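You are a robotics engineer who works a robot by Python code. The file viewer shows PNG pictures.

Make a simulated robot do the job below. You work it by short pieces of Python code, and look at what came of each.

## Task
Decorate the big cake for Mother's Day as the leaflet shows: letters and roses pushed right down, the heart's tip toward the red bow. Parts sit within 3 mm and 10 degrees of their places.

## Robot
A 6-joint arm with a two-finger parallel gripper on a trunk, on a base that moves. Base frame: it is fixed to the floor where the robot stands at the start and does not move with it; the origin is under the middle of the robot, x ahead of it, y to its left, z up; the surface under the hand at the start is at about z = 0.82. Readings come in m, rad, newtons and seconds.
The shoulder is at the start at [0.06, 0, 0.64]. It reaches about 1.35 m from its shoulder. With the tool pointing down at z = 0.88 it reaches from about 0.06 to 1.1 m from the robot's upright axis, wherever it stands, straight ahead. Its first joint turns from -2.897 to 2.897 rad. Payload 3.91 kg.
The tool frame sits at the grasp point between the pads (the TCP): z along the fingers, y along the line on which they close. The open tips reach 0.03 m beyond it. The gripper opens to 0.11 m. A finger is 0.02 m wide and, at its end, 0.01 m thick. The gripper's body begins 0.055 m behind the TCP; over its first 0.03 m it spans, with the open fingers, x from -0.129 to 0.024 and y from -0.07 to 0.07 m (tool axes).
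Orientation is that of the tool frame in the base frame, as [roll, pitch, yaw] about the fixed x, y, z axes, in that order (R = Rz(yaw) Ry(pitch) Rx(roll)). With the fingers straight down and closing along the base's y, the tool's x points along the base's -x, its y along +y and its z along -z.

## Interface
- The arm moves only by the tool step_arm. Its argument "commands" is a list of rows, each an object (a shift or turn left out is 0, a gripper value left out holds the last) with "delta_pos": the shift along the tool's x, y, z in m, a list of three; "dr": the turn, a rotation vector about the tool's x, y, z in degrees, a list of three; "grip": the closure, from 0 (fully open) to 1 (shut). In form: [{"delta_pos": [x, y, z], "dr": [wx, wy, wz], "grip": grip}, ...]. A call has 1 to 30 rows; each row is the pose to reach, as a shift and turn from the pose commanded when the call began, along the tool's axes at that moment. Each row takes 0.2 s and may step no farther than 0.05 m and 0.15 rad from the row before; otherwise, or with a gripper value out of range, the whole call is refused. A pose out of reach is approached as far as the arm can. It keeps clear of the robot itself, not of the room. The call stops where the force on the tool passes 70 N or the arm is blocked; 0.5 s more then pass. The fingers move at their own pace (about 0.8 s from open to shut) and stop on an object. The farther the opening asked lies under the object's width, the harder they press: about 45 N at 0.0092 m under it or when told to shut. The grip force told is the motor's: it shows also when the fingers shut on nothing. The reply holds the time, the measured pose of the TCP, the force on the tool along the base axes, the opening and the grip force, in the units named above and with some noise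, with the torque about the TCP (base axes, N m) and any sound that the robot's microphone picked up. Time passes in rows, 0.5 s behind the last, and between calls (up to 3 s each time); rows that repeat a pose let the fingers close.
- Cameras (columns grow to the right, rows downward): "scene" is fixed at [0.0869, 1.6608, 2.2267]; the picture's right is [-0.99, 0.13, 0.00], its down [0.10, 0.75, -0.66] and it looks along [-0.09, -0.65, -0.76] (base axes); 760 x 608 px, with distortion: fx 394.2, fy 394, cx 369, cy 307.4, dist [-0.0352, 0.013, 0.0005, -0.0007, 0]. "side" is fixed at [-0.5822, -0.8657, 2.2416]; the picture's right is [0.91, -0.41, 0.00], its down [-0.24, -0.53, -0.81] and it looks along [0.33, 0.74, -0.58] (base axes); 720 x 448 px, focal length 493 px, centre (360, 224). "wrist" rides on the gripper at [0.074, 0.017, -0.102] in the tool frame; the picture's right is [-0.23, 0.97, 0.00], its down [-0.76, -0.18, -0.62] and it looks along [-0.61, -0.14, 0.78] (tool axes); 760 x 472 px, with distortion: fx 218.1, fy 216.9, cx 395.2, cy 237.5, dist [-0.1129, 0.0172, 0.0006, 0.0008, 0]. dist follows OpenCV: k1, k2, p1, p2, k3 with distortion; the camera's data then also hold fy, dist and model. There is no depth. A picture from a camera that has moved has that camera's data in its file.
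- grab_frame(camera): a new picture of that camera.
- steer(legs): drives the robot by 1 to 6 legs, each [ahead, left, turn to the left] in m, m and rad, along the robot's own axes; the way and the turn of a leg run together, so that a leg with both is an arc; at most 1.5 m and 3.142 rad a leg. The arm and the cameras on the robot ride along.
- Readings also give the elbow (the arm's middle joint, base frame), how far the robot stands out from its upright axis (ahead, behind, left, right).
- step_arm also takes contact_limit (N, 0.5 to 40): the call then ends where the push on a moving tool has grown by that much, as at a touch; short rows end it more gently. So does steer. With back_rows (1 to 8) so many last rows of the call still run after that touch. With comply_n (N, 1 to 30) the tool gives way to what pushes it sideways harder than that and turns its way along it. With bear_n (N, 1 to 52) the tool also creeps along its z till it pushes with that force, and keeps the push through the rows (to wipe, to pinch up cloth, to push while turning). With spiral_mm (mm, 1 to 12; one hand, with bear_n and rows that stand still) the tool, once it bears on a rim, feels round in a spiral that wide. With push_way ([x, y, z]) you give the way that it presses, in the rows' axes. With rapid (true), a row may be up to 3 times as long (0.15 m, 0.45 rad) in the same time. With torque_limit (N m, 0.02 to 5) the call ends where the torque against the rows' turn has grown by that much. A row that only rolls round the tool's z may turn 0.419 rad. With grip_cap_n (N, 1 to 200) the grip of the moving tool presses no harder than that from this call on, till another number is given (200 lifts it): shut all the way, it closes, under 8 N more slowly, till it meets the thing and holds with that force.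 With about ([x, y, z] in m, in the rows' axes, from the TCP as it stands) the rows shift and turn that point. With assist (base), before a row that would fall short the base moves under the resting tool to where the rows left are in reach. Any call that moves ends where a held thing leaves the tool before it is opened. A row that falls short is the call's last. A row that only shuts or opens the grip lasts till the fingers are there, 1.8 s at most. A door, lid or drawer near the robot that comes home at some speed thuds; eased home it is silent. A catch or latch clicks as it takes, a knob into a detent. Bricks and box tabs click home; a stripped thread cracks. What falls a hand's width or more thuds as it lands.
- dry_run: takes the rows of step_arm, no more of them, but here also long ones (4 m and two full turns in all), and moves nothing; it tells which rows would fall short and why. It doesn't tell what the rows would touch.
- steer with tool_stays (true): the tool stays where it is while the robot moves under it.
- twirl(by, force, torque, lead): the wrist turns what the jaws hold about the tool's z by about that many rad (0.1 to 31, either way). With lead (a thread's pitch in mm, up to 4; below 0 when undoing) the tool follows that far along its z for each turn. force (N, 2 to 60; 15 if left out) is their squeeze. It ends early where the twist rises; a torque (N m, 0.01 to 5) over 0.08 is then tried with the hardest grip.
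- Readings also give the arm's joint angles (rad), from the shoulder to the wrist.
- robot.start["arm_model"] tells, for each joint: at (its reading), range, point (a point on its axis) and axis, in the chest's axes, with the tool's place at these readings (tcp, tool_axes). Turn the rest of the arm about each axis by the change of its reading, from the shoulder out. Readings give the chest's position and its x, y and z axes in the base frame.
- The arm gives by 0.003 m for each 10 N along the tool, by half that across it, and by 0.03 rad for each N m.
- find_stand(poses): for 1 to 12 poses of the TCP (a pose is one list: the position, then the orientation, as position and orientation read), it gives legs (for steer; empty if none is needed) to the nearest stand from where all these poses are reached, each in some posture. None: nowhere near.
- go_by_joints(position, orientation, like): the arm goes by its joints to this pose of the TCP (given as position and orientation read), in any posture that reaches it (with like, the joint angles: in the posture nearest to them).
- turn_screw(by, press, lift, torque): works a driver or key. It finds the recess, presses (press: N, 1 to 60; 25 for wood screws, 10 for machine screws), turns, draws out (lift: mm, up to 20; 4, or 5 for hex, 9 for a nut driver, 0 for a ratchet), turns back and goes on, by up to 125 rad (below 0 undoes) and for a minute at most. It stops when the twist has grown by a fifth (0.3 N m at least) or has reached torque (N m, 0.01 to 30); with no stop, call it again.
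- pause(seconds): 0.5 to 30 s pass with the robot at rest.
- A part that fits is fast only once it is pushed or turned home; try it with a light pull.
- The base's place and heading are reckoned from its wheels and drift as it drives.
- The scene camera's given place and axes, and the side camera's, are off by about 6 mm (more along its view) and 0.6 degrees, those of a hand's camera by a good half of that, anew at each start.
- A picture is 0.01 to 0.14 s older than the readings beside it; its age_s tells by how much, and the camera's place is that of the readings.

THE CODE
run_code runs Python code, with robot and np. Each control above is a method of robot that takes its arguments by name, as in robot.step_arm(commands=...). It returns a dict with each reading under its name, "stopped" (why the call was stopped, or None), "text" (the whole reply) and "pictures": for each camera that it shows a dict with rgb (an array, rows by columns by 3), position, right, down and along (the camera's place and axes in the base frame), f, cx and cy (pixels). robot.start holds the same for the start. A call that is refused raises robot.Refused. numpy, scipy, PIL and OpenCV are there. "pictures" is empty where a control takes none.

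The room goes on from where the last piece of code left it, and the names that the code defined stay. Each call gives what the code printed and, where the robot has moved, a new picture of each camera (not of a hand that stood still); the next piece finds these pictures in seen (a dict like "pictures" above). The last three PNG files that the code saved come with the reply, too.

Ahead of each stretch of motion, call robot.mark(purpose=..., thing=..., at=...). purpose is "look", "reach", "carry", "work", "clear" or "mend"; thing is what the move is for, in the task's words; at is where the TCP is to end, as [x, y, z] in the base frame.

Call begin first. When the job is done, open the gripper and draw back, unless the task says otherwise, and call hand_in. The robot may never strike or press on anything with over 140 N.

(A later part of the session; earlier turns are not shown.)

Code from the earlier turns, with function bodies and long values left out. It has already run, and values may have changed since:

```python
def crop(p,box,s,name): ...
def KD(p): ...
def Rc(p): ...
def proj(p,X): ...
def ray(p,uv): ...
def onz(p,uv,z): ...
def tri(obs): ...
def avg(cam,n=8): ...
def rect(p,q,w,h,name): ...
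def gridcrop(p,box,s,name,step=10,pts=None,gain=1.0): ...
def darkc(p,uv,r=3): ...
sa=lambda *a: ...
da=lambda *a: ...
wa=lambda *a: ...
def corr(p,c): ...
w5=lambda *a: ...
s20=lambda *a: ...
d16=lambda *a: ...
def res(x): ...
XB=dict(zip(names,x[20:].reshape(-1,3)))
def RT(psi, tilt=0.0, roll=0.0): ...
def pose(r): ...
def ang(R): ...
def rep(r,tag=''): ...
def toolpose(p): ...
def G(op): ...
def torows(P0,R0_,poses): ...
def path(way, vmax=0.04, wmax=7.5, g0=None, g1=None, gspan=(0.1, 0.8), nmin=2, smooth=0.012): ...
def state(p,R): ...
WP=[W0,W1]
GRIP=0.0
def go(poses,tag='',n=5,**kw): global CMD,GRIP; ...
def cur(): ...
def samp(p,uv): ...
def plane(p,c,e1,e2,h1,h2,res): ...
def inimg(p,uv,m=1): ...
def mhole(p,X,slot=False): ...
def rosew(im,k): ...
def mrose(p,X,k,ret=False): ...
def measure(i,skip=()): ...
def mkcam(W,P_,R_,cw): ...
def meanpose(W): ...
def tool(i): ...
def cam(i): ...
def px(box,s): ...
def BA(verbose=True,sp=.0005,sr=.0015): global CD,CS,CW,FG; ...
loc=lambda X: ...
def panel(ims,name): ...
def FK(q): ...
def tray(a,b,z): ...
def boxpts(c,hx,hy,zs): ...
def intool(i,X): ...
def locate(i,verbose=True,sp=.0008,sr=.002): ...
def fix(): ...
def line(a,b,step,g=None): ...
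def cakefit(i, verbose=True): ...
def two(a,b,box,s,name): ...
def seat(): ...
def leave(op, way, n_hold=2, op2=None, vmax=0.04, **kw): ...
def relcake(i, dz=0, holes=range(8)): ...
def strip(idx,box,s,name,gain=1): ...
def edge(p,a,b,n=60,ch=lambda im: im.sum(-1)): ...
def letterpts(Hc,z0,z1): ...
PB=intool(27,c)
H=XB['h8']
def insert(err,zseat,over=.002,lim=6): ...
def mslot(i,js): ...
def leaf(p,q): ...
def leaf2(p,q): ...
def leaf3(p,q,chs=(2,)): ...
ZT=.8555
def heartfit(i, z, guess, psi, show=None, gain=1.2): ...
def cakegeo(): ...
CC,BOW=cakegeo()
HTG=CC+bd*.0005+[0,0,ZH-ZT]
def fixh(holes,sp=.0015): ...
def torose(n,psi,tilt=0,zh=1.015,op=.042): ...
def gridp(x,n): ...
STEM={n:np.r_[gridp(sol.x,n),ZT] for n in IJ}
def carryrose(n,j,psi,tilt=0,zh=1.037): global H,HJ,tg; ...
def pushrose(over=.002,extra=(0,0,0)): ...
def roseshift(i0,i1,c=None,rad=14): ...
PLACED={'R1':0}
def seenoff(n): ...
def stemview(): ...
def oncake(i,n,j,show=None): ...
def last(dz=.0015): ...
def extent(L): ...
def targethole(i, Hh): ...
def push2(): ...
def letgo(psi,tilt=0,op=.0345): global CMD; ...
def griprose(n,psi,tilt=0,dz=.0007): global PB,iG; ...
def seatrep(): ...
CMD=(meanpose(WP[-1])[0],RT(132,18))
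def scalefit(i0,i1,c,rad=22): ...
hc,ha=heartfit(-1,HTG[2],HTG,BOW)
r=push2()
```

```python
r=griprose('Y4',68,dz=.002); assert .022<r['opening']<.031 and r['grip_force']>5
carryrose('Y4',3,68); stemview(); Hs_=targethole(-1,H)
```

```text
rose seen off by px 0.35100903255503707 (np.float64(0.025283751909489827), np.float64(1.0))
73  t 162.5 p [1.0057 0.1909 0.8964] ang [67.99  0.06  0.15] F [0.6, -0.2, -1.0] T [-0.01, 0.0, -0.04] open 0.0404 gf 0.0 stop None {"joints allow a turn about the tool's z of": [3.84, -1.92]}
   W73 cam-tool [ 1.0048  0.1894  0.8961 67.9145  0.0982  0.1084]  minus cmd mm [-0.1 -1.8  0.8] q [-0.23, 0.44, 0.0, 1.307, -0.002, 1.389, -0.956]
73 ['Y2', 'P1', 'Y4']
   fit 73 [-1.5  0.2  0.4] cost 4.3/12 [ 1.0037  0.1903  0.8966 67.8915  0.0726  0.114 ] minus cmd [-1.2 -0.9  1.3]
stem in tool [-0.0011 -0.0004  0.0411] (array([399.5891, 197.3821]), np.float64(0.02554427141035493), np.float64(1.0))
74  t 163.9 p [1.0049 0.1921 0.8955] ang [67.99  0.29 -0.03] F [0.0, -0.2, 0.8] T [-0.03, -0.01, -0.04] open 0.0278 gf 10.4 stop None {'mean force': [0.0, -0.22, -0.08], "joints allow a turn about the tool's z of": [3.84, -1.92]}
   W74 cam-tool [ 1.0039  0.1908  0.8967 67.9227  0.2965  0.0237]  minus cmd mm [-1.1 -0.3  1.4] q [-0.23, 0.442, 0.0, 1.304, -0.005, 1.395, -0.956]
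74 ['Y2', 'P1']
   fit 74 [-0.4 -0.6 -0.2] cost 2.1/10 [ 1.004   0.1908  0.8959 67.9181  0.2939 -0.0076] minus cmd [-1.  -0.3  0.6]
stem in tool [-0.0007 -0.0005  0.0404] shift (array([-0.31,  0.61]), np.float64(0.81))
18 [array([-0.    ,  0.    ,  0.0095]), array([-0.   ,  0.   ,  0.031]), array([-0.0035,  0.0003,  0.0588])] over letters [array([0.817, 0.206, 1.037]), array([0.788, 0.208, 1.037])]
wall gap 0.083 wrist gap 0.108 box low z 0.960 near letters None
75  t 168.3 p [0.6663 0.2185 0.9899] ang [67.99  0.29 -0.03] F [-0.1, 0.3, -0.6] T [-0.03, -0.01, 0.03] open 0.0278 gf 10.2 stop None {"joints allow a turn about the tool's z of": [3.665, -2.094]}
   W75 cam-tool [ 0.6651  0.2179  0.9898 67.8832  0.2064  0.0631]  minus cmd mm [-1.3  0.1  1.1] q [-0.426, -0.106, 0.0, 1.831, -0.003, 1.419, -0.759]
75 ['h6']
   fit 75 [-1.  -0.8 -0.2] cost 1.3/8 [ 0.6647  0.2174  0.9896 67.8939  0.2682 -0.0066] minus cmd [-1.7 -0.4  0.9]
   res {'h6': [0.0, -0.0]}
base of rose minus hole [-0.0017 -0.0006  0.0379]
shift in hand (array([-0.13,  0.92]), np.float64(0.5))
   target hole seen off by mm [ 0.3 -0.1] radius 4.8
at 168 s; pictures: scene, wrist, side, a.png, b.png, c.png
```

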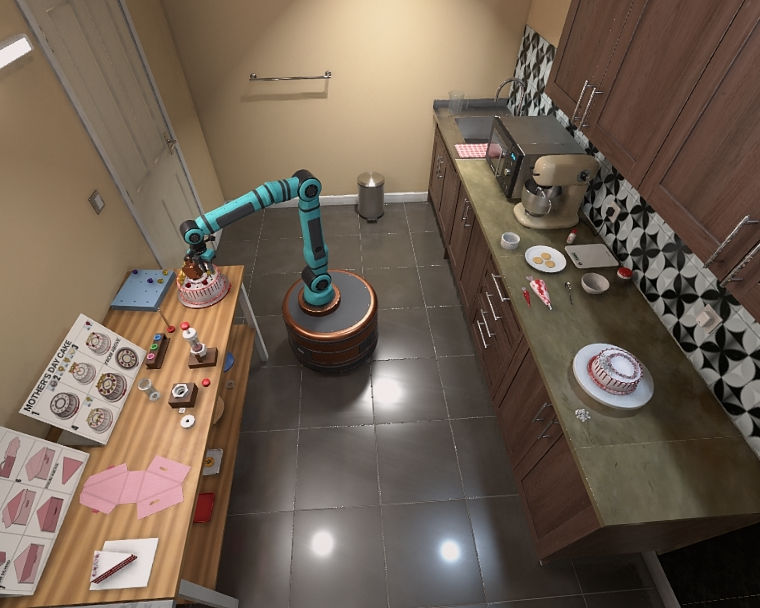

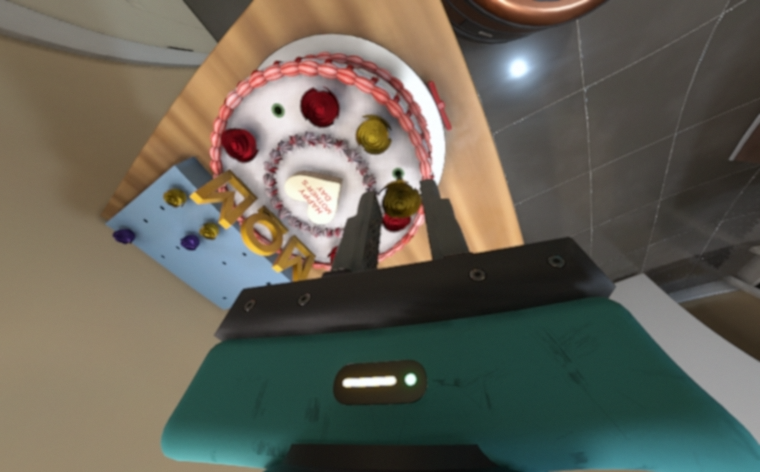

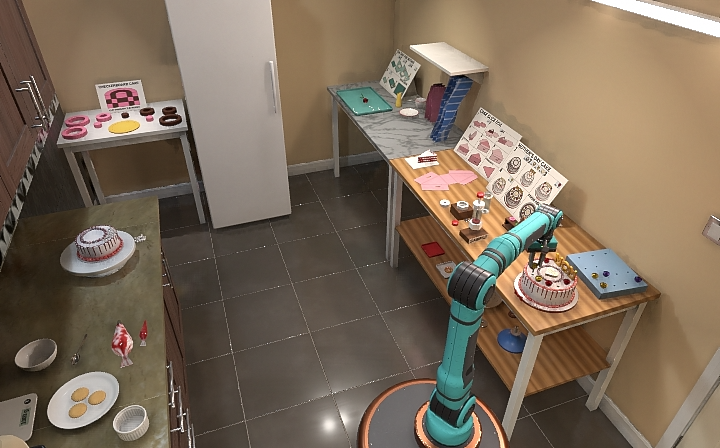

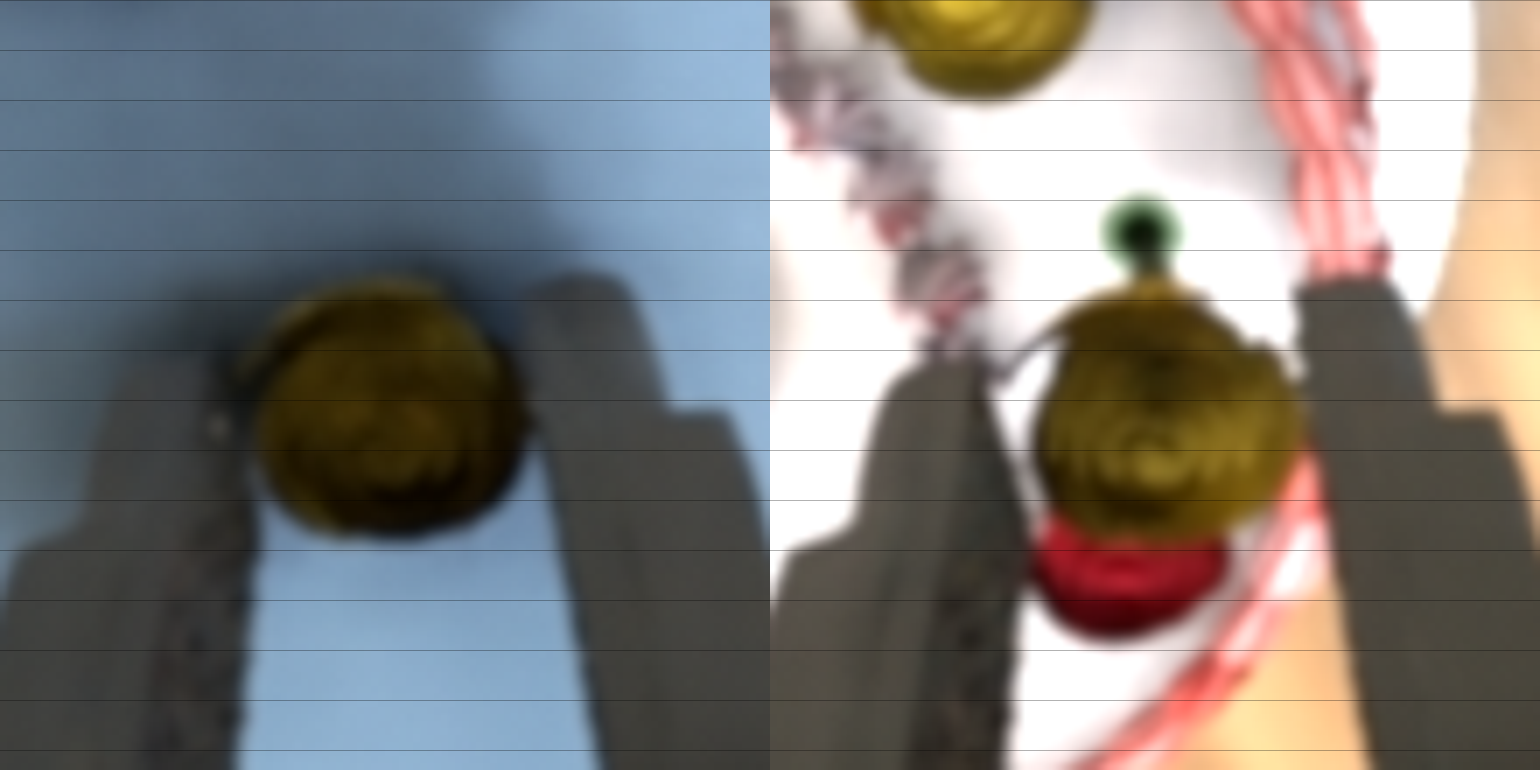

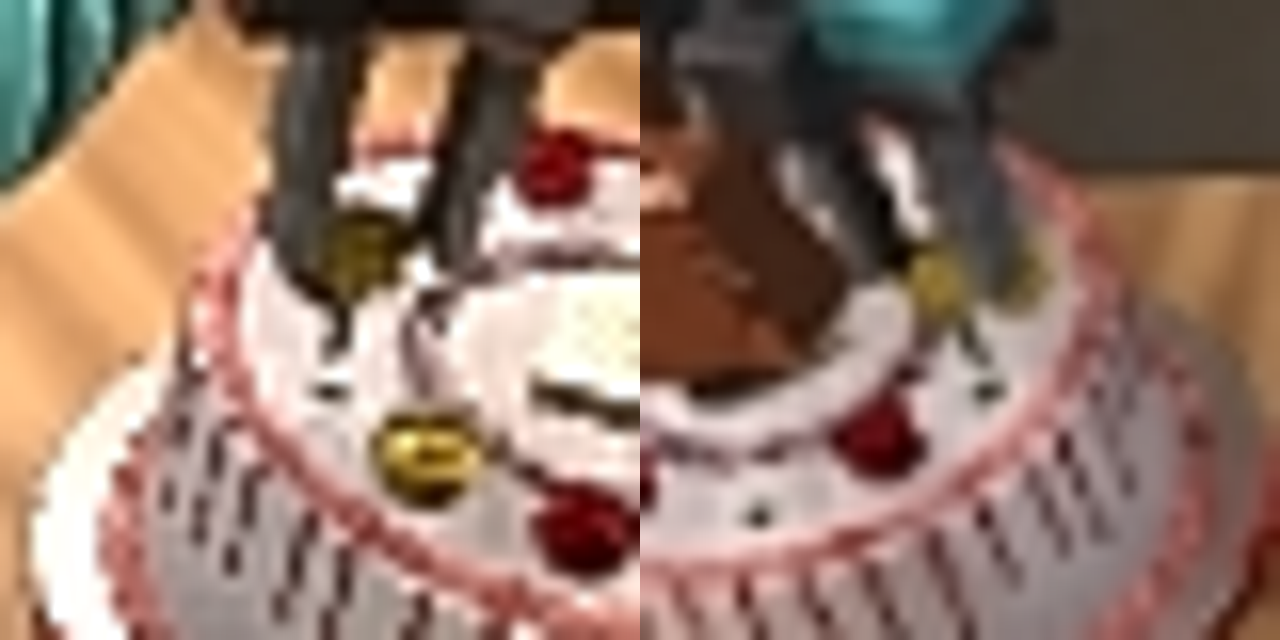

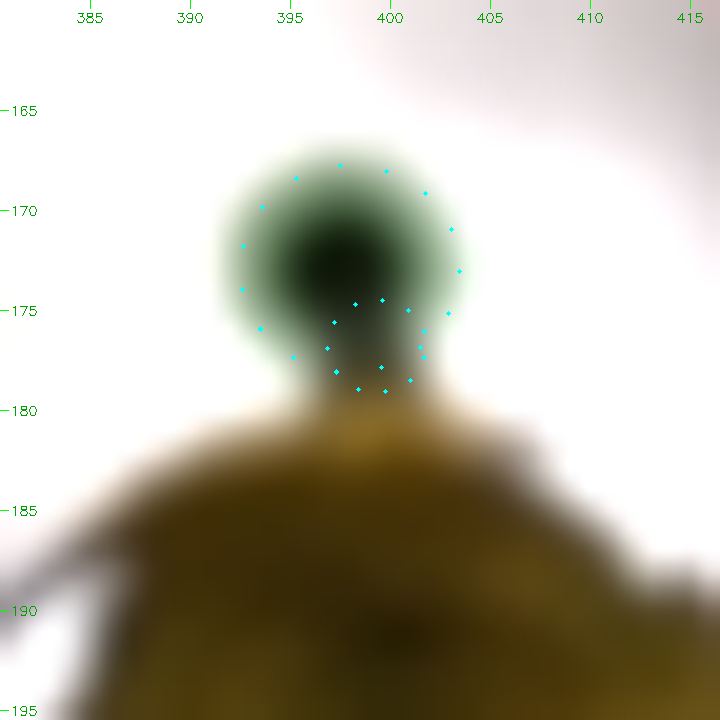

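```python
for n,j in PLACED.items(): oncake(-1,n,j)
def push3(gain=.75):
    zo=tool(-1)[0][2]-CMD[0][2]; err=tool(-1)[0]+tool(-1)[1]@PB-Hs_
    return pushrose(over=.0028+max(zo,0),extra=H-Hs_-(1-gain)*err)
r=push3()
```

```text
R1 in hole 0, frame 75: bloom middle 13.0 mm above the top (tray: 11), side 9.1, dia 8.9, view 44 deg
  R2 in hole 7, frame 75: bloom middle 12.0 mm above the top (tray: 11), side 0.4, dia 25.2, view 52 deg
  R3 in hole 2, frame 75: bloom middle 16.4 mm above the top (tray: 11), side 0.6, dia 20.3, view 55 deg
  R4 in hole 5, frame 75: bloom middle 16.7 mm above the top (tray: 11), side 0.7, dia 24.7, view 71 deg
  Y3 in hole 4, frame 75: bloom middle 10.5 mm above the top (tray: 11), side 0.5, dia 24.8, view 76 deg
76  t 171.2 p [0.6677 0.2174 0.9514] ang [67.99  0.29 -0.03] F [0.6, -0.1, -0.6] T [0.01, -0.01, 0.01] open 0.0278 gf 9.9 stop stopped in row 11: the force on the tool changed by as much as was asked; the commanded pose now lies on the row's line, as far along as the tool got {"joints allow a turn about the tool's z of": [3.665, -2.094], 'stopped in row 11': "the force on the tool changed by as much as was asked; the commanded pose now lies on the row's line, as far along as the tool got"}
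clock: 171.2
position: [0.6677, 0.2174, 0.9514]
orientation: [3.141, -0.005, -1.955]
force: [0.6, -0.1, -0.6]
torque: [0.01, -0.01, 0.01]
opening: 0.0278
grip_force: 9.9
joint angles: [-0.426, -0.098, 0.0, 1.89, -0.003, 1.351, -0.761]
elbow: [0.1695, -0.0045, 1.2325]
joints allow a turn about the tool's z of: [3.665, -2.094]
robot x, y, heading: [0.1204, -0.0022, -0.005]
stands out: [0.617, 0.305, 0.365, 0.305]
chest position: [0.1818, 0.0008, 0.6386]
chest axes: [[1.0, -0.001, -0.0024], [0.001, 1.0, -0.0007], [0.0024, 0.0007, 1.0]]
stopped in row 11: the force on the tool changed by as much as was asked; the commanded pose now lies on the row's line, as far along as the tool got
   W76 cam-tool [ 0.6676  0.2178  0.9515 67.9034  0.2412  0.0579]  minus cmd mm [-0.4 -0.4  3.6] q [-0.426, -0.098, 0.0, 1.89, -0.003, 1.351, -0.761]
76 ['h6']
   fit 76 [-0.3 -0.4 -0.1] cost 0.0/8 [ 0.6674  0.2172  0.9514 67.9426  0.2646  0.0114] minus cmd [-0.2 -0.6 -0.1]
base of rose minus hole [ 0.0009 -0.0008 -0.0003]  TCP minus seat mm -0.2
at 171 s; pictures: scene, wrist, side, a.png
```

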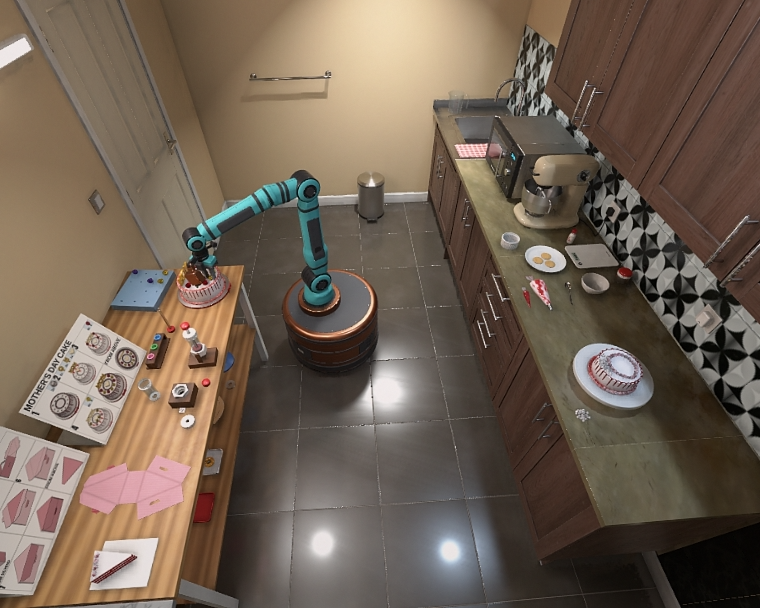

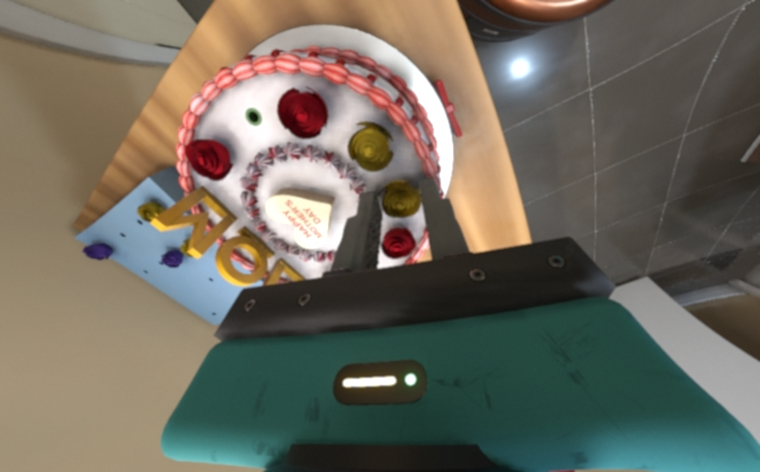

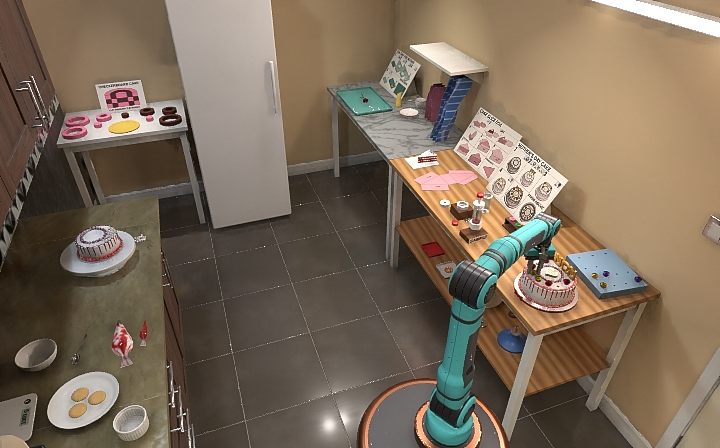

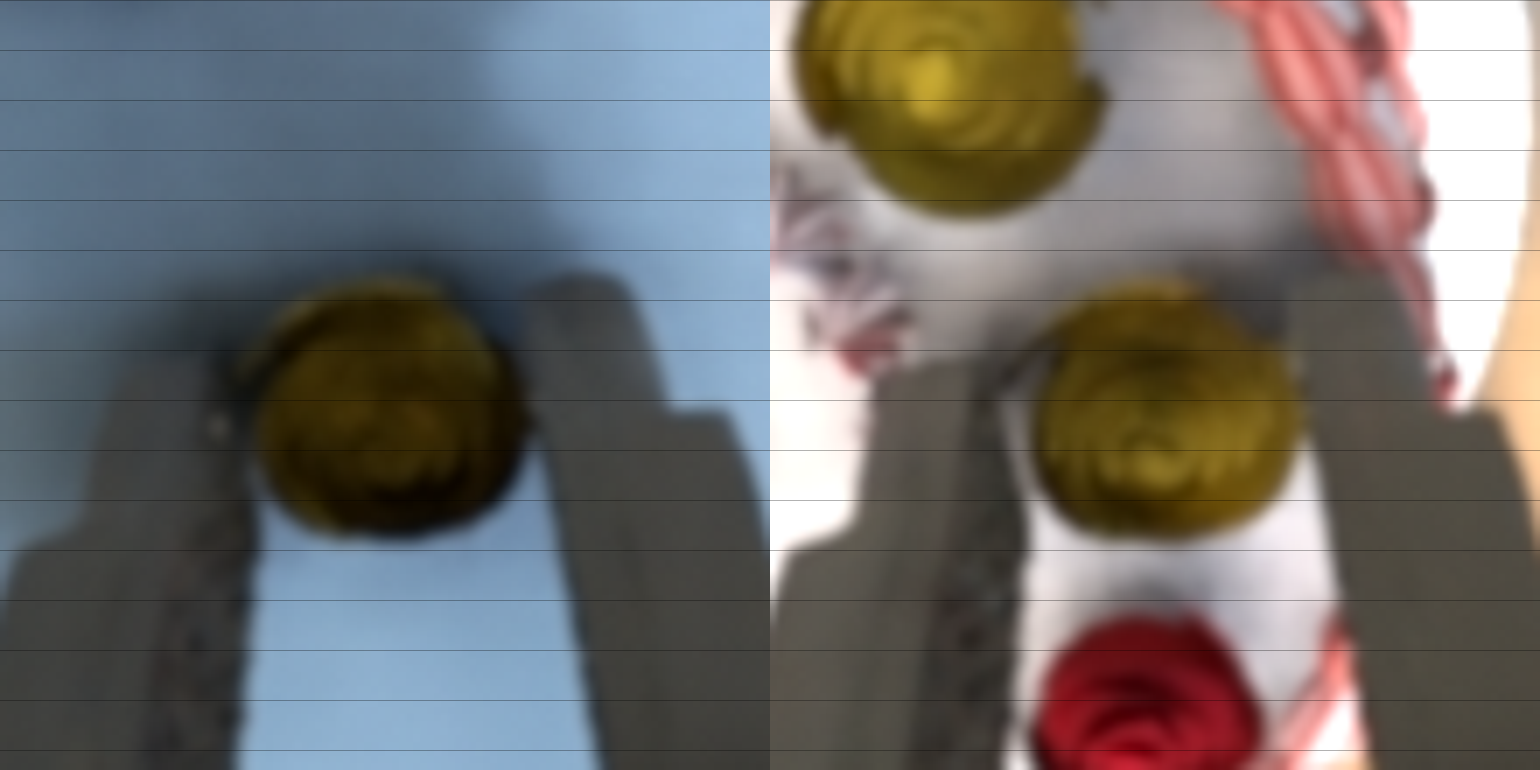

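```python
for n,j in PLACED.items(): oncake(-1,n,j)
letgo(68); PLACED['Y4']=3
# preview the way to the next rose
def preview(n,psi,tilt=0,zh=1.015,op=.042):
    s=cur(); Rg=RT(psi,tilt); g=np.r_[XB[n][:2],ZT+.013]-.026*Rg[:,2]
    mid=np.array([.86,s[1]+(g[1]-s[1])*(.86-s[0])/(g[0]-s[0])]); f=min(.8,(.86-s[0])/(g[0]-s[0])*1.15)
    L=path([s,[s[0],s[1],zh,s[3],s[4],0],[*mid,zh,s[3]+(psi-s[3])*f,s[4]+(tilt-s[4])*f,0],[g[0],g[1],g[2]+.055,psi,tilt,0],[g[0],g[1],g[2]+.0,psi,tilt,0]],g0=GRIP,g1=G(op),gspan=(.25,.7),vmax=.035,smooth=.011)
    print(len(L),[np.round(l[0],3) for l in L]); extent(L); print(np.round(Rg,2))
preview('Y2',5)
```

```text
R2 in hole 7, frame 76: bloom middle 11.1 mm above the top (tray: 11), side 0.3, dia 25.2, view 45 deg
  R3 in hole 2, frame 76: bloom middle 10.1 mm above the top (tray: 11), side 0.0, dia 24.2, view 50 deg
  R4 in hole 5, frame 76: bloom middle 16.0 mm above the top (tray: 11), side 0.7, dia 24.9, view 67 deg
  Y3 in hole 4, frame 76: bloom middle 11.6 mm above the top (tray: 11), side 0.3, dia 24.9, view 73 deg
77  t 171.8 p [0.6678 0.2178 0.9529] ang [68.04  0.46 -0.15] F [0.2, 0.9, 1.1] T [0.0, -0.01, 0.01] open 0.0349 gf 0.0 stop None {'mean force': [0.02, 0.19, -0.38], "joints allow a turn about the tool's z of": [3.665, -2.094]}
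   W77 cam-tool [ 0.6665  0.2175  0.9532 67.8985  0.3378 -0.0031]  minus cmd mm [-1.1 -0.1  1.7] q [-0.424, -0.098, 0.0, 1.888, -0.003, 1.353, -0.763]
77 ['h6']
   fit 77 [-0.5 -0.4 -0.2] cost 0.1/8 [ 0.6667  0.2172  0.9529 67.9675  0.3988 -0.0773] minus cmd [-1.  -0.4  1.4]
tool moved [ 0.28  0.65 -1.46] rose px shift (array([ 0.11, -0.07]), np.float64(0.89))
16 [array([0.668, 0.218, 0.962]), array([0.668, 0.218, 0.986]), array([0.674, 0.216, 1.013]), array([0.699, 0.209, 1.015]), array([0.726, 0.202, 1.015]), array([0.754, 0.194, 1.015]), array([0.781, 0.187, 1.015]), array([0.808, 0.179, 1.015]), array([0.836, 0.172, 1.015]), array([0.863, 0.165, 1.011]), array([0.888, 0.158, 0.992]), array([0.914, 0.151, 0.971]), array([0.937, 0.145, 0.949]), array([0.941, 0.144, 0.921]), array([0.941, 0.144, 0.902]), array([0.941, 0.144, 0.895])]
wall gap 0.099 wrist gap 0.169 box low z 0.950 near letters 1.07
[[-1.   -0.09  0.  ]
 [-0.09  1.    0.  ]
 [ 0.    0.   -1.  ]]
at 172 s; pictures: scene, wrist, side
```

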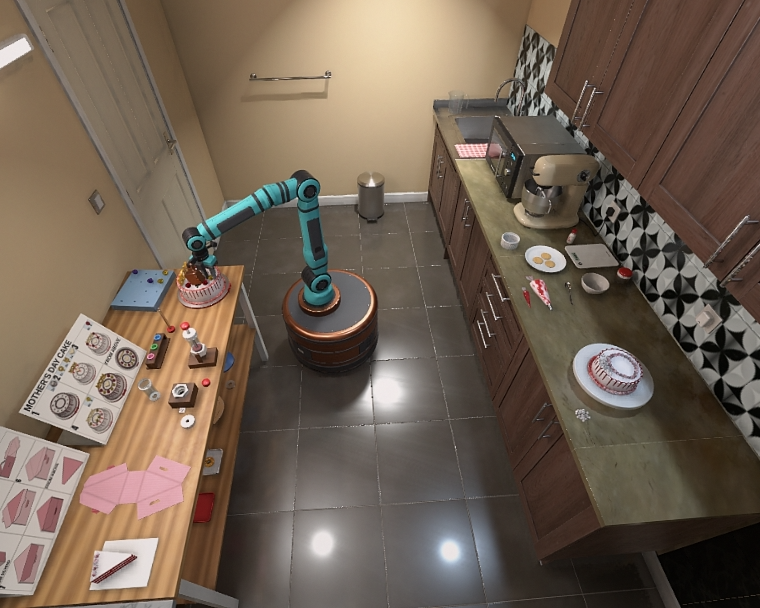

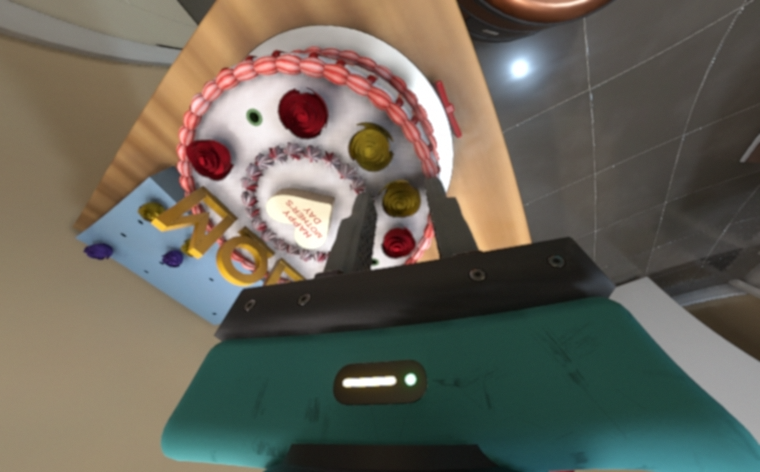

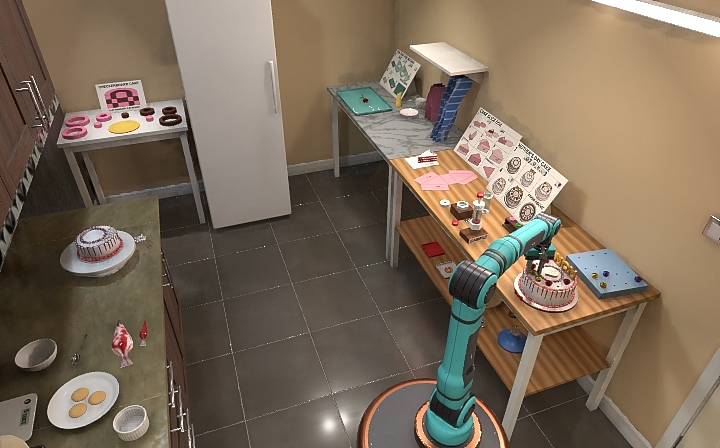

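```python
import io,contextlib
def bloomtri(n,j,frames):
    A=np.zeros((3,3)); b=np.zeros(3); rays=[]
    for i in frames:
        with contextlib.redirect_stdout(io.StringIO()) as f: uv=oncake(i,n,j)
        if uv is None: continue
        dia=float(f.getvalue().split('dia ')[1].split(',')[0])
        if dia<23: continue
        p=cam(i); X=onz(p,uv,.92); d=X-p['position']; d/=np.linalg.norm(d); M=np.eye(3)-np.outer(d,d); A+=M; b+=M@p['position']; rays.append((i,M,p['position']))
    if len(rays)<2: print(n,'few'); return
    X=np.linalg.solve(A,b); print(n,j,'bloom minus hole mm',np.round((X-XB['h%d'%j])*1e3,1),'res',[(i,round(np.linalg.norm(M@(X-o))*1e3,1)) for i,M,o in rays],'sd',np.round(np.sqrt(np.diag(np.linalg.inv(A)))*.4,1))
for n,j in PLACED.items():
    if n[0]=='R': bloomtri(n,j,[69,70,71,75,76,77])
g=torose('Y2',5)
```

```text
R1 few
R2 7 bloom minus hole mm [-0.  -0.1 11.6] res [(69, np.float64(0.4)), (70, np.float64(0.3)), (71, np.float64(0.2)), (75, np.float64(0.3)), (76, np.float64(0.5)), (77, np.float64(0.2))] sd [0.6 0.2 0.8]
R3 2 bloom minus hole mm [ 8.5 13.  -8.3] res [(76, np.float64(0.4)), (77, np.float64(0.4))] sd [ 64.2  93.1 136.4]
R4 5 bloom minus hole mm [ 0.5 -1.1 13.6] res [(69, np.float64(0.4)), (70, np.float64(0.1)), (71, np.float64(0.2)), (75, np.float64(0.3)), (76, np.float64(0.2)), (77, np.float64(0.1))] sd [0.3 0.2 0.8]
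15 [array([ 0.    , -0.    ,  0.0109]), array([ 0.    , -0.    ,  0.0353]), array([ 0.0064, -0.0017,  0.0614])] over letters [np.float64(1.015), np.float64(1.015), np.float64(1.015)]
wall gap 0.099 wrist gap 0.169 box low z 0.978 near letters 1.0699999999999998
78  t 175.2 p [0.9397 0.1431 0.9239] ang [ 5.13  0.06 -0.09] F [-0.3, -0.1, -0.2] T [-0.02, 0.0, -0.01] open 0.0408 gf 0.2 stop None {"joints allow a turn about the tool's z of": [2.793, -2.967]}
   W78 cam-tool [0.9402 0.1426 0.9252 4.8917 0.0795 0.2219]  minus cmd mm [-0.7 -0.9  2.7] q [-0.188, 0.305, 0.0, 1.456, 0.0, 1.379, 0.101]
78 ['Y1', 'Y2', 'P1']
   fit 78 [-1.2  0.7 -0.5] cost 2.0/12 [0.9387 0.1435 0.924  5.0059 0.0849 0.0489] minus cmd [-2.1  0.   1.5]
at 175 s; pictures: scene, wrist, side
```

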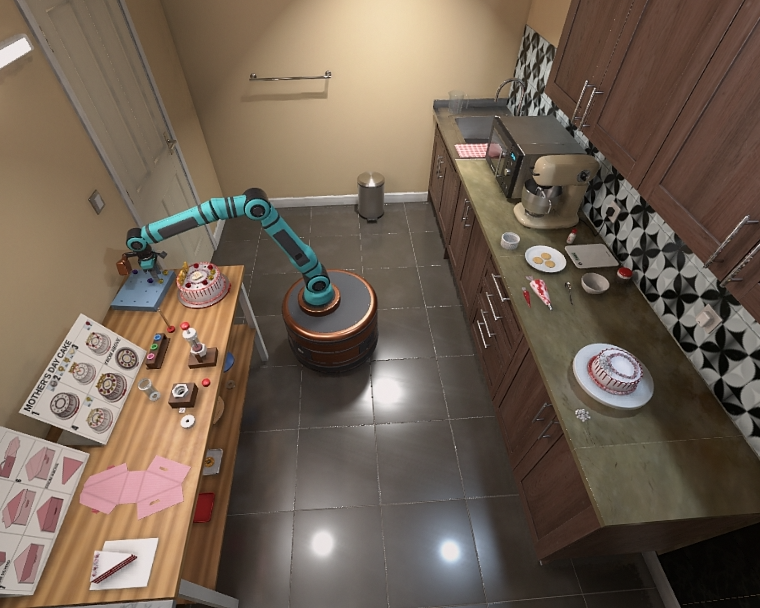

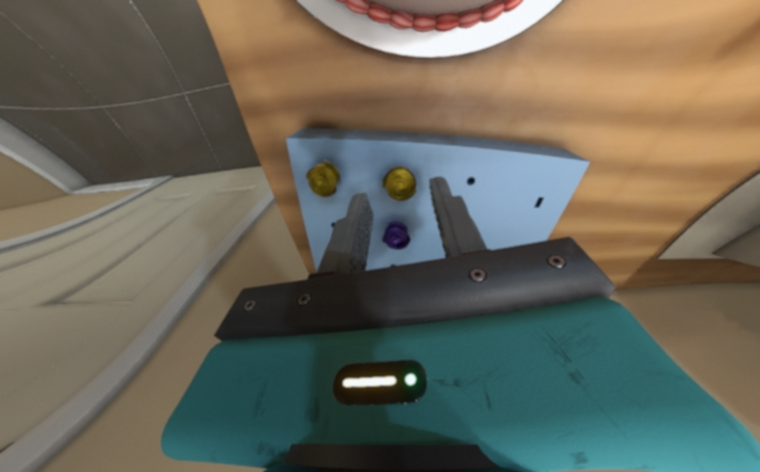

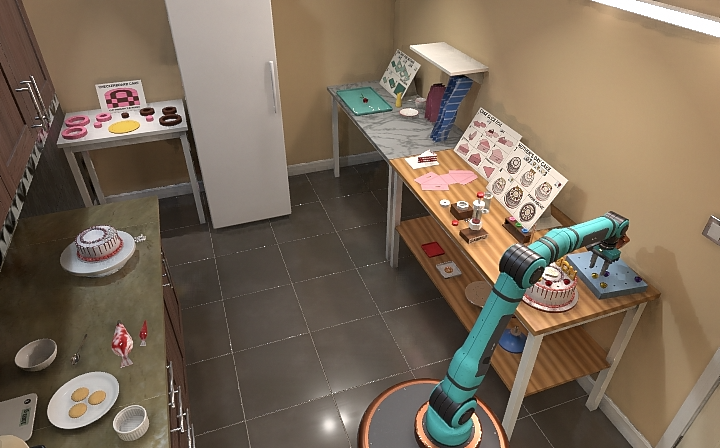

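```python
r=griprose('Y2',5,dz=.002); assert .022<r['opening']<.031 and r['grip_force']>5
carryrose('Y2',1,5); stemview(); Hs_=targethole(-1,H)
for n,j in PLACED.items(): oncake(-1,n,j)
```

```text
rose seen off by px 0.551714732832989 (np.float64(0.02561992291365981), np.float64(1.0))
79  t 176.8 p [0.9401 0.1459 0.8969] ang [5.13 0.06 0.03] F [0.2, 0.0, 1.2] T [0.05, -0.02, -0.01] open 0.0408 gf 0.0 stop None {"joints allow a turn about the tool's z of": [2.793, -2.967]}
   W79 cam-tool [0.9406 0.1455 0.8964 5.0103 0.0929 0.132 ]  minus cmd mm [-1.2  1.9  2. ] q [-0.19, 0.314, 0.0, 1.496, -0.002, 1.332, 0.101]
79 ['Y1', 'Y2']
   fit 79 [-1.2 -0.5 -0.3] cost 1.4/10 [0.9392 0.1452 0.8964 5.0727 0.087  0.0911] minus cmd [-2.6  1.6  1.9]
stem in tool [-0.001  -0.0016  0.0409] (array([397.3603, 200.1445]), np.float64(0.02569931548981458), np.float64(1.0))
Traceback (most recent call last):
  File "code76", line 1, in <module>
    r=griprose('Y2',5,dz=.002); assert .022<r['opening']<.031 and r['grip_force']>5
  File "code62", line 23, in griprose
    assert abs(q[1])<.0015
           ^^^^^^^^^^^^^^^
AssertionError
at 177 s; pictures: scene, wrist, side
```

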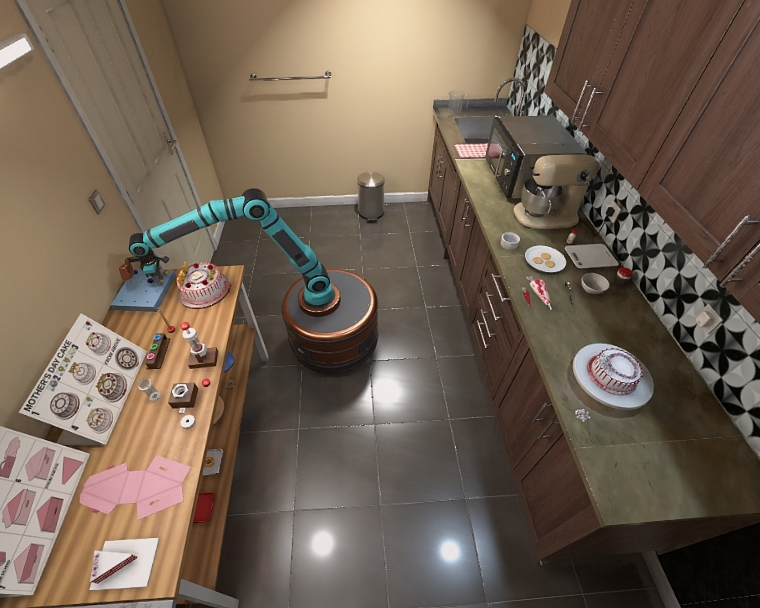

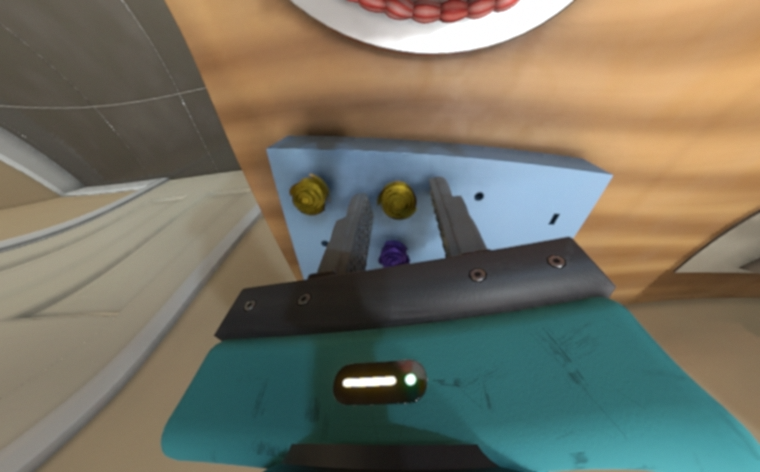

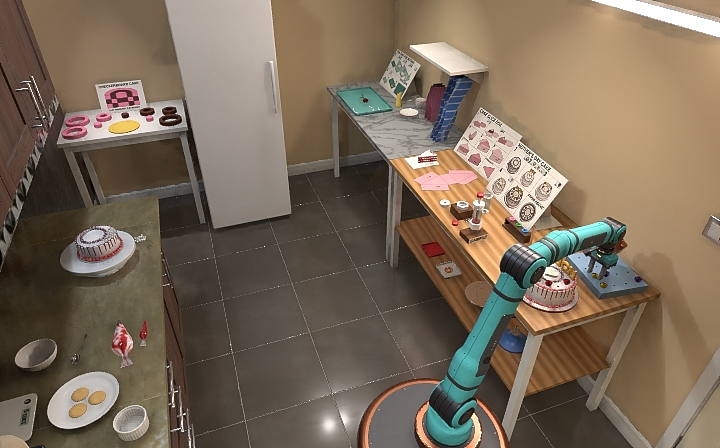

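```python
n='Y2'; i=len(WP)-1; q=intool(i,STEM[n])
r=go([(CMD[0]+CMD[1]@[0,-.0008,0],CMD[1],1.0)],grip_cap_n=11); fix(); iG=len(WP)-1
PB=(intool(-1,STEM[n])*.7+q*.3); print('stem in tool',intool(-1,STEM[n]),'shift',roseshift(i,iG)); PB[1]=0
assert .022<r['opening']<.031 and r['grip_force']>5 and abs(intool(-1,STEM[n])[1])<.0015
carryrose('Y2',1,5); stemview(); Hs_=targethole(-1,H)
for n,j in PLACED.items(): oncake(-1,n,j)
```

```text
80  t 178.2 p [0.9419 0.144  0.8953] ang [ 4.96 -0.17  0.32] F [-0.1, 0.0, 0.4] T [0.01, -0.02, 0.0] open 0.0272 gf 6.4 stop None {"joints allow a turn about the tool's z of": [2.793, -2.967]}
   W80 cam-tool [ 0.9408  0.1429  0.8955  4.9467 -0.08    0.3798]  minus cmd mm [-1.   0.1  1.1] q [-0.188, 0.312, 0.0, 1.497, -0.005, 1.326, 0.103]
80 ['Y1']
   fit 80 [-0.9  0.1 -0.4] cost 0.9/8 [ 0.9404  0.1436  0.895   4.9372 -0.1206  0.3397] minus cmd [-1.4  0.7  0.5]
stem in tool [0.0003 0.0003 0.0395] shift (array([ 2.02, -1.27]), np.float64(0.8))
16 [array([ 0.   , -0.   ,  0.009]), array([-0.    ,  0.    ,  0.0292]), array([-0.0016,  0.0009,  0.0565])] over letters [array([0.824, 0.209, 1.037]), array([0.8  , 0.223, 1.037]), array([0.775, 0.236, 1.037])]
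wall gap 0.098 wrist gap 0.168 box low z 0.958 near letters None
81  t 181.9 p [0.7278 0.2641 0.9897] ang [ 4.96 -0.06  0.32] F [0.5, 0.8, -0.2] T [-0.01, -0.02, -0.05] open 0.0272 gf 12.2 stop None {"joints allow a turn about the tool's z of": [2.618, -3.316]}
   W81 cam-tool [0.7268 0.2641 0.9877 4.9393 0.0821 0.3993]  minus cmd mm [-0.6  0.8 -0.1] q [-0.454, 0.017, 0.0, 1.702, -0.005, 1.421, 0.367]
81 ['h6']
   fit 81 [-1.2 -0.4  0. ] cost 1.2/8 [0.7261 0.2637 0.9888 4.9035 0.0404 0.3709] minus cmd [-1.3  0.4  1. ]
   res {'h6': [-0.0, -0.0]}
base of rose minus hole [-0.0013  0.0001  0.038 ]
shift in hand (array([-0.97,  0.96]), np.float64(0.43))
   target hole seen off by mm [ 0.2 -0.4] radius 4.8
  R1 in hole 0, frame 81: bloom middle 19.3 mm above the top (tray: 11), side 0.0, dia 20.2, view 55 deg
  R2 in hole 7, frame 81: bloom middle 11.5 mm above the top (tray: 11), side 0.2, dia 23.6, view 43 deg
  R3 in hole 2, frame 81: bloom middle 13.3 mm above the top (tray: 11), side 0.3, dia 24.5, view 75 deg
  R4 in hole 5, frame 81: bloom middle 13.4 mm above the top (tray: 11), side 0.1, dia 24.6, view 51 deg
  Y3 in hole 4, frame 81: bloom middle 12.9 mm above the top (tray: 11), side 1.1, dia 25.3, view 60 deg
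  Y4 in hole 3, frame 81: bloom middle 16.4 mm above the top (tray: 11), side 0.9, dia 24.8, view 71 deg
at 182 s; pictures: scene, wrist, side, a.png, b.png, c.png
```

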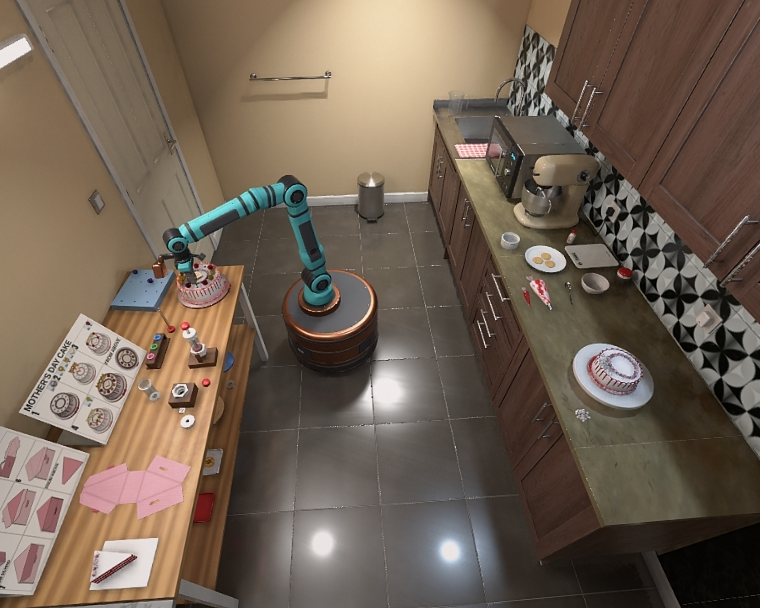

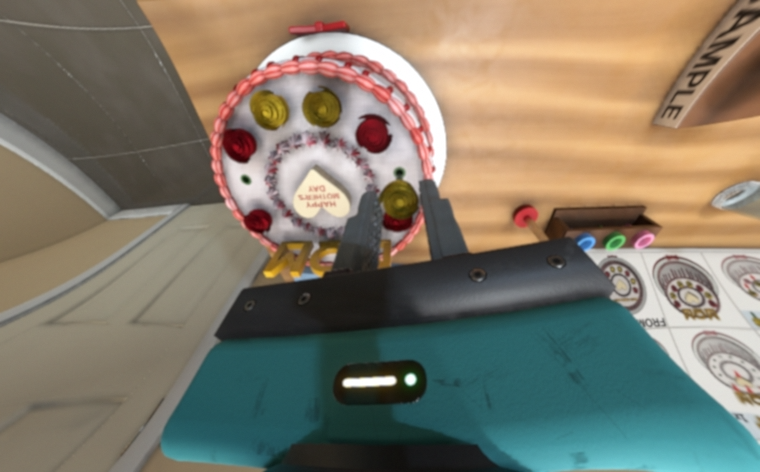

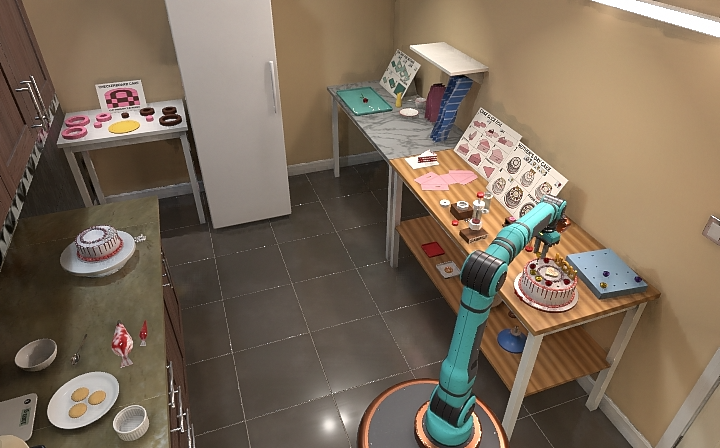

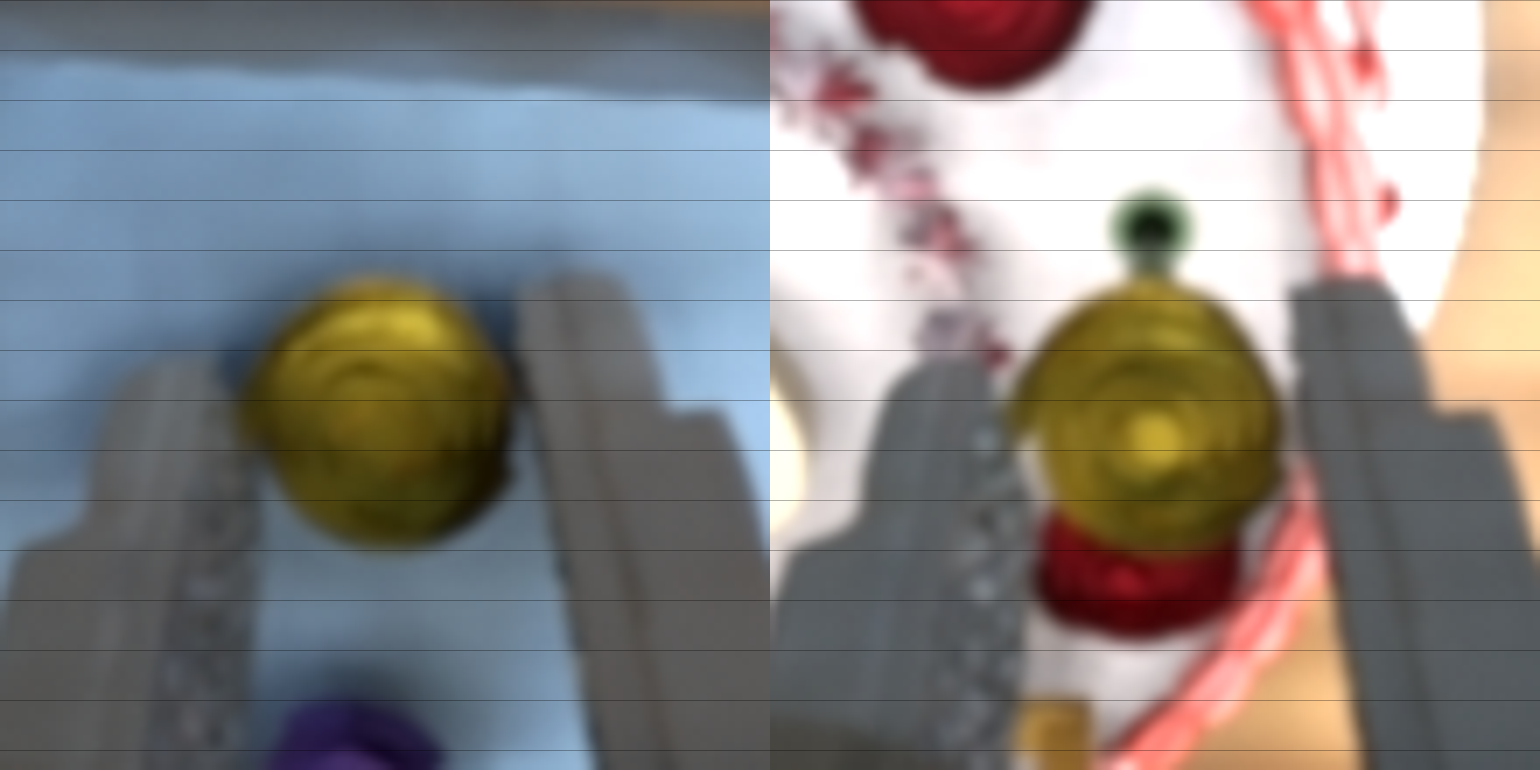

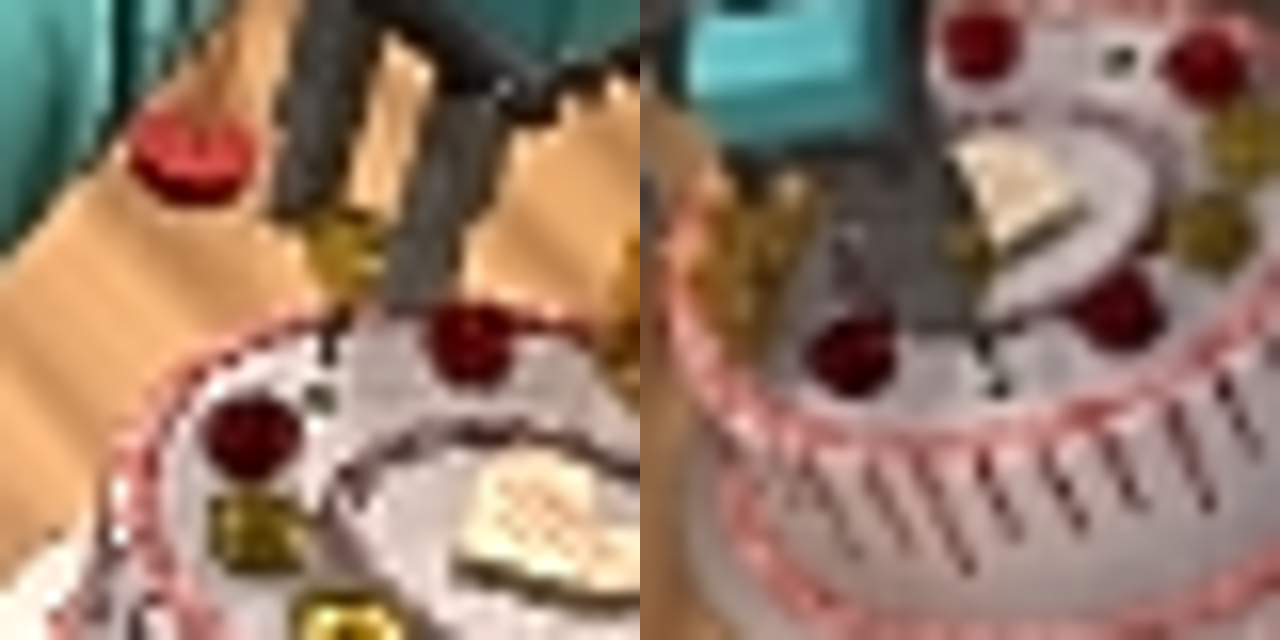

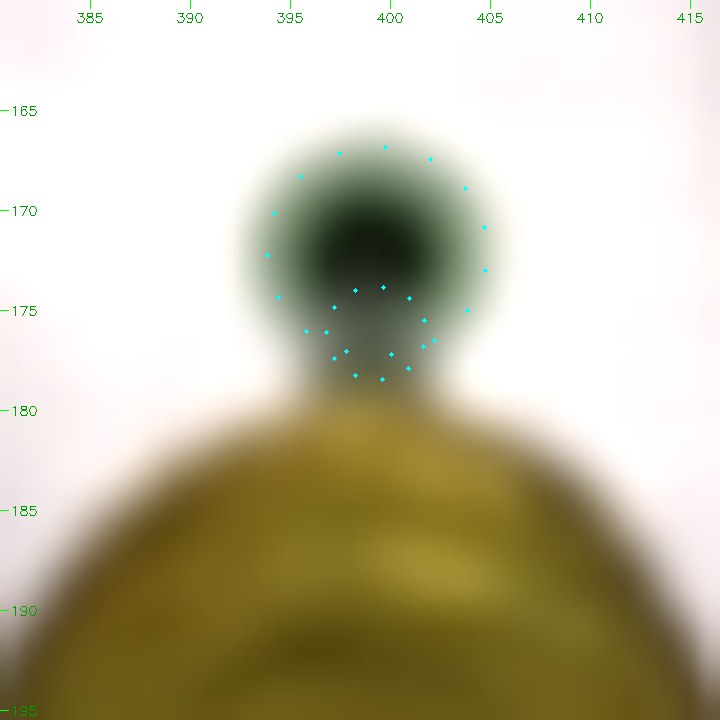

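```python
r=push3(.65)
for n,j in PLACED.items(): oncake(-1,n,j)
```

```text
82  t 184.4 p [0.7285 0.2631 0.9526] ang [ 4.96 -0.17  0.32] F [0.2, 0.0, 4.0] T [-0.02, -0.06, 0.02] open 0.0273 gf 12.7 stop None {"joints allow a turn about the tool's z of": [2.618, -3.316]}
   W82 cam-tool [ 0.7275  0.2639  0.9512  4.9186 -0.1008  0.1858]  minus cmd mm [-0.8  0.9  4.2] q [-0.452, 0.024, 0.0, 1.763, -0.005, 1.351, 0.365]
82 ['h6']
   fit 82 [-1.2  0.  -0.5] cost 0.2/8 [ 0.7268  0.2635  0.9514  4.9304 -0.1344  0.2488] minus cmd [-1.6  0.6  4.4]
base of rose minus hole [-0.0005  0.0001  0.0006]  TCP minus seat mm 1.1
  R1 in hole 0, frame 82: bloom middle 12.9 mm above the top (tray: 11), side 0.9, dia 25.8, view 49 deg
  R2 in hole 7, frame 82: bloom middle 11.2 mm above the top (tray: 11), side 0.0, dia 23.8, view 36 deg
  R3 in hole 2, frame 82: bloom middle 12.9 mm above the top (tray: 11), side 0.0, dia 25.4, view 72 deg
  R4 in hole 5, frame 82: bloom middle 12.3 mm above the top (tray: 11), side 0.0, dia 24.6, view 44 deg
  Y3 in hole 4, frame 82: bloom middle 12.1 mm above the top (tray: 11), side 1.3, dia 25.6, view 54 deg
  Y4 in hole 3, frame 82: bloom middle 14.6 mm above the top (tray: 11), side 0.9, dia 25.4, view 66 deg
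at 185 s; pictures: scene, wrist, side, a.png
```

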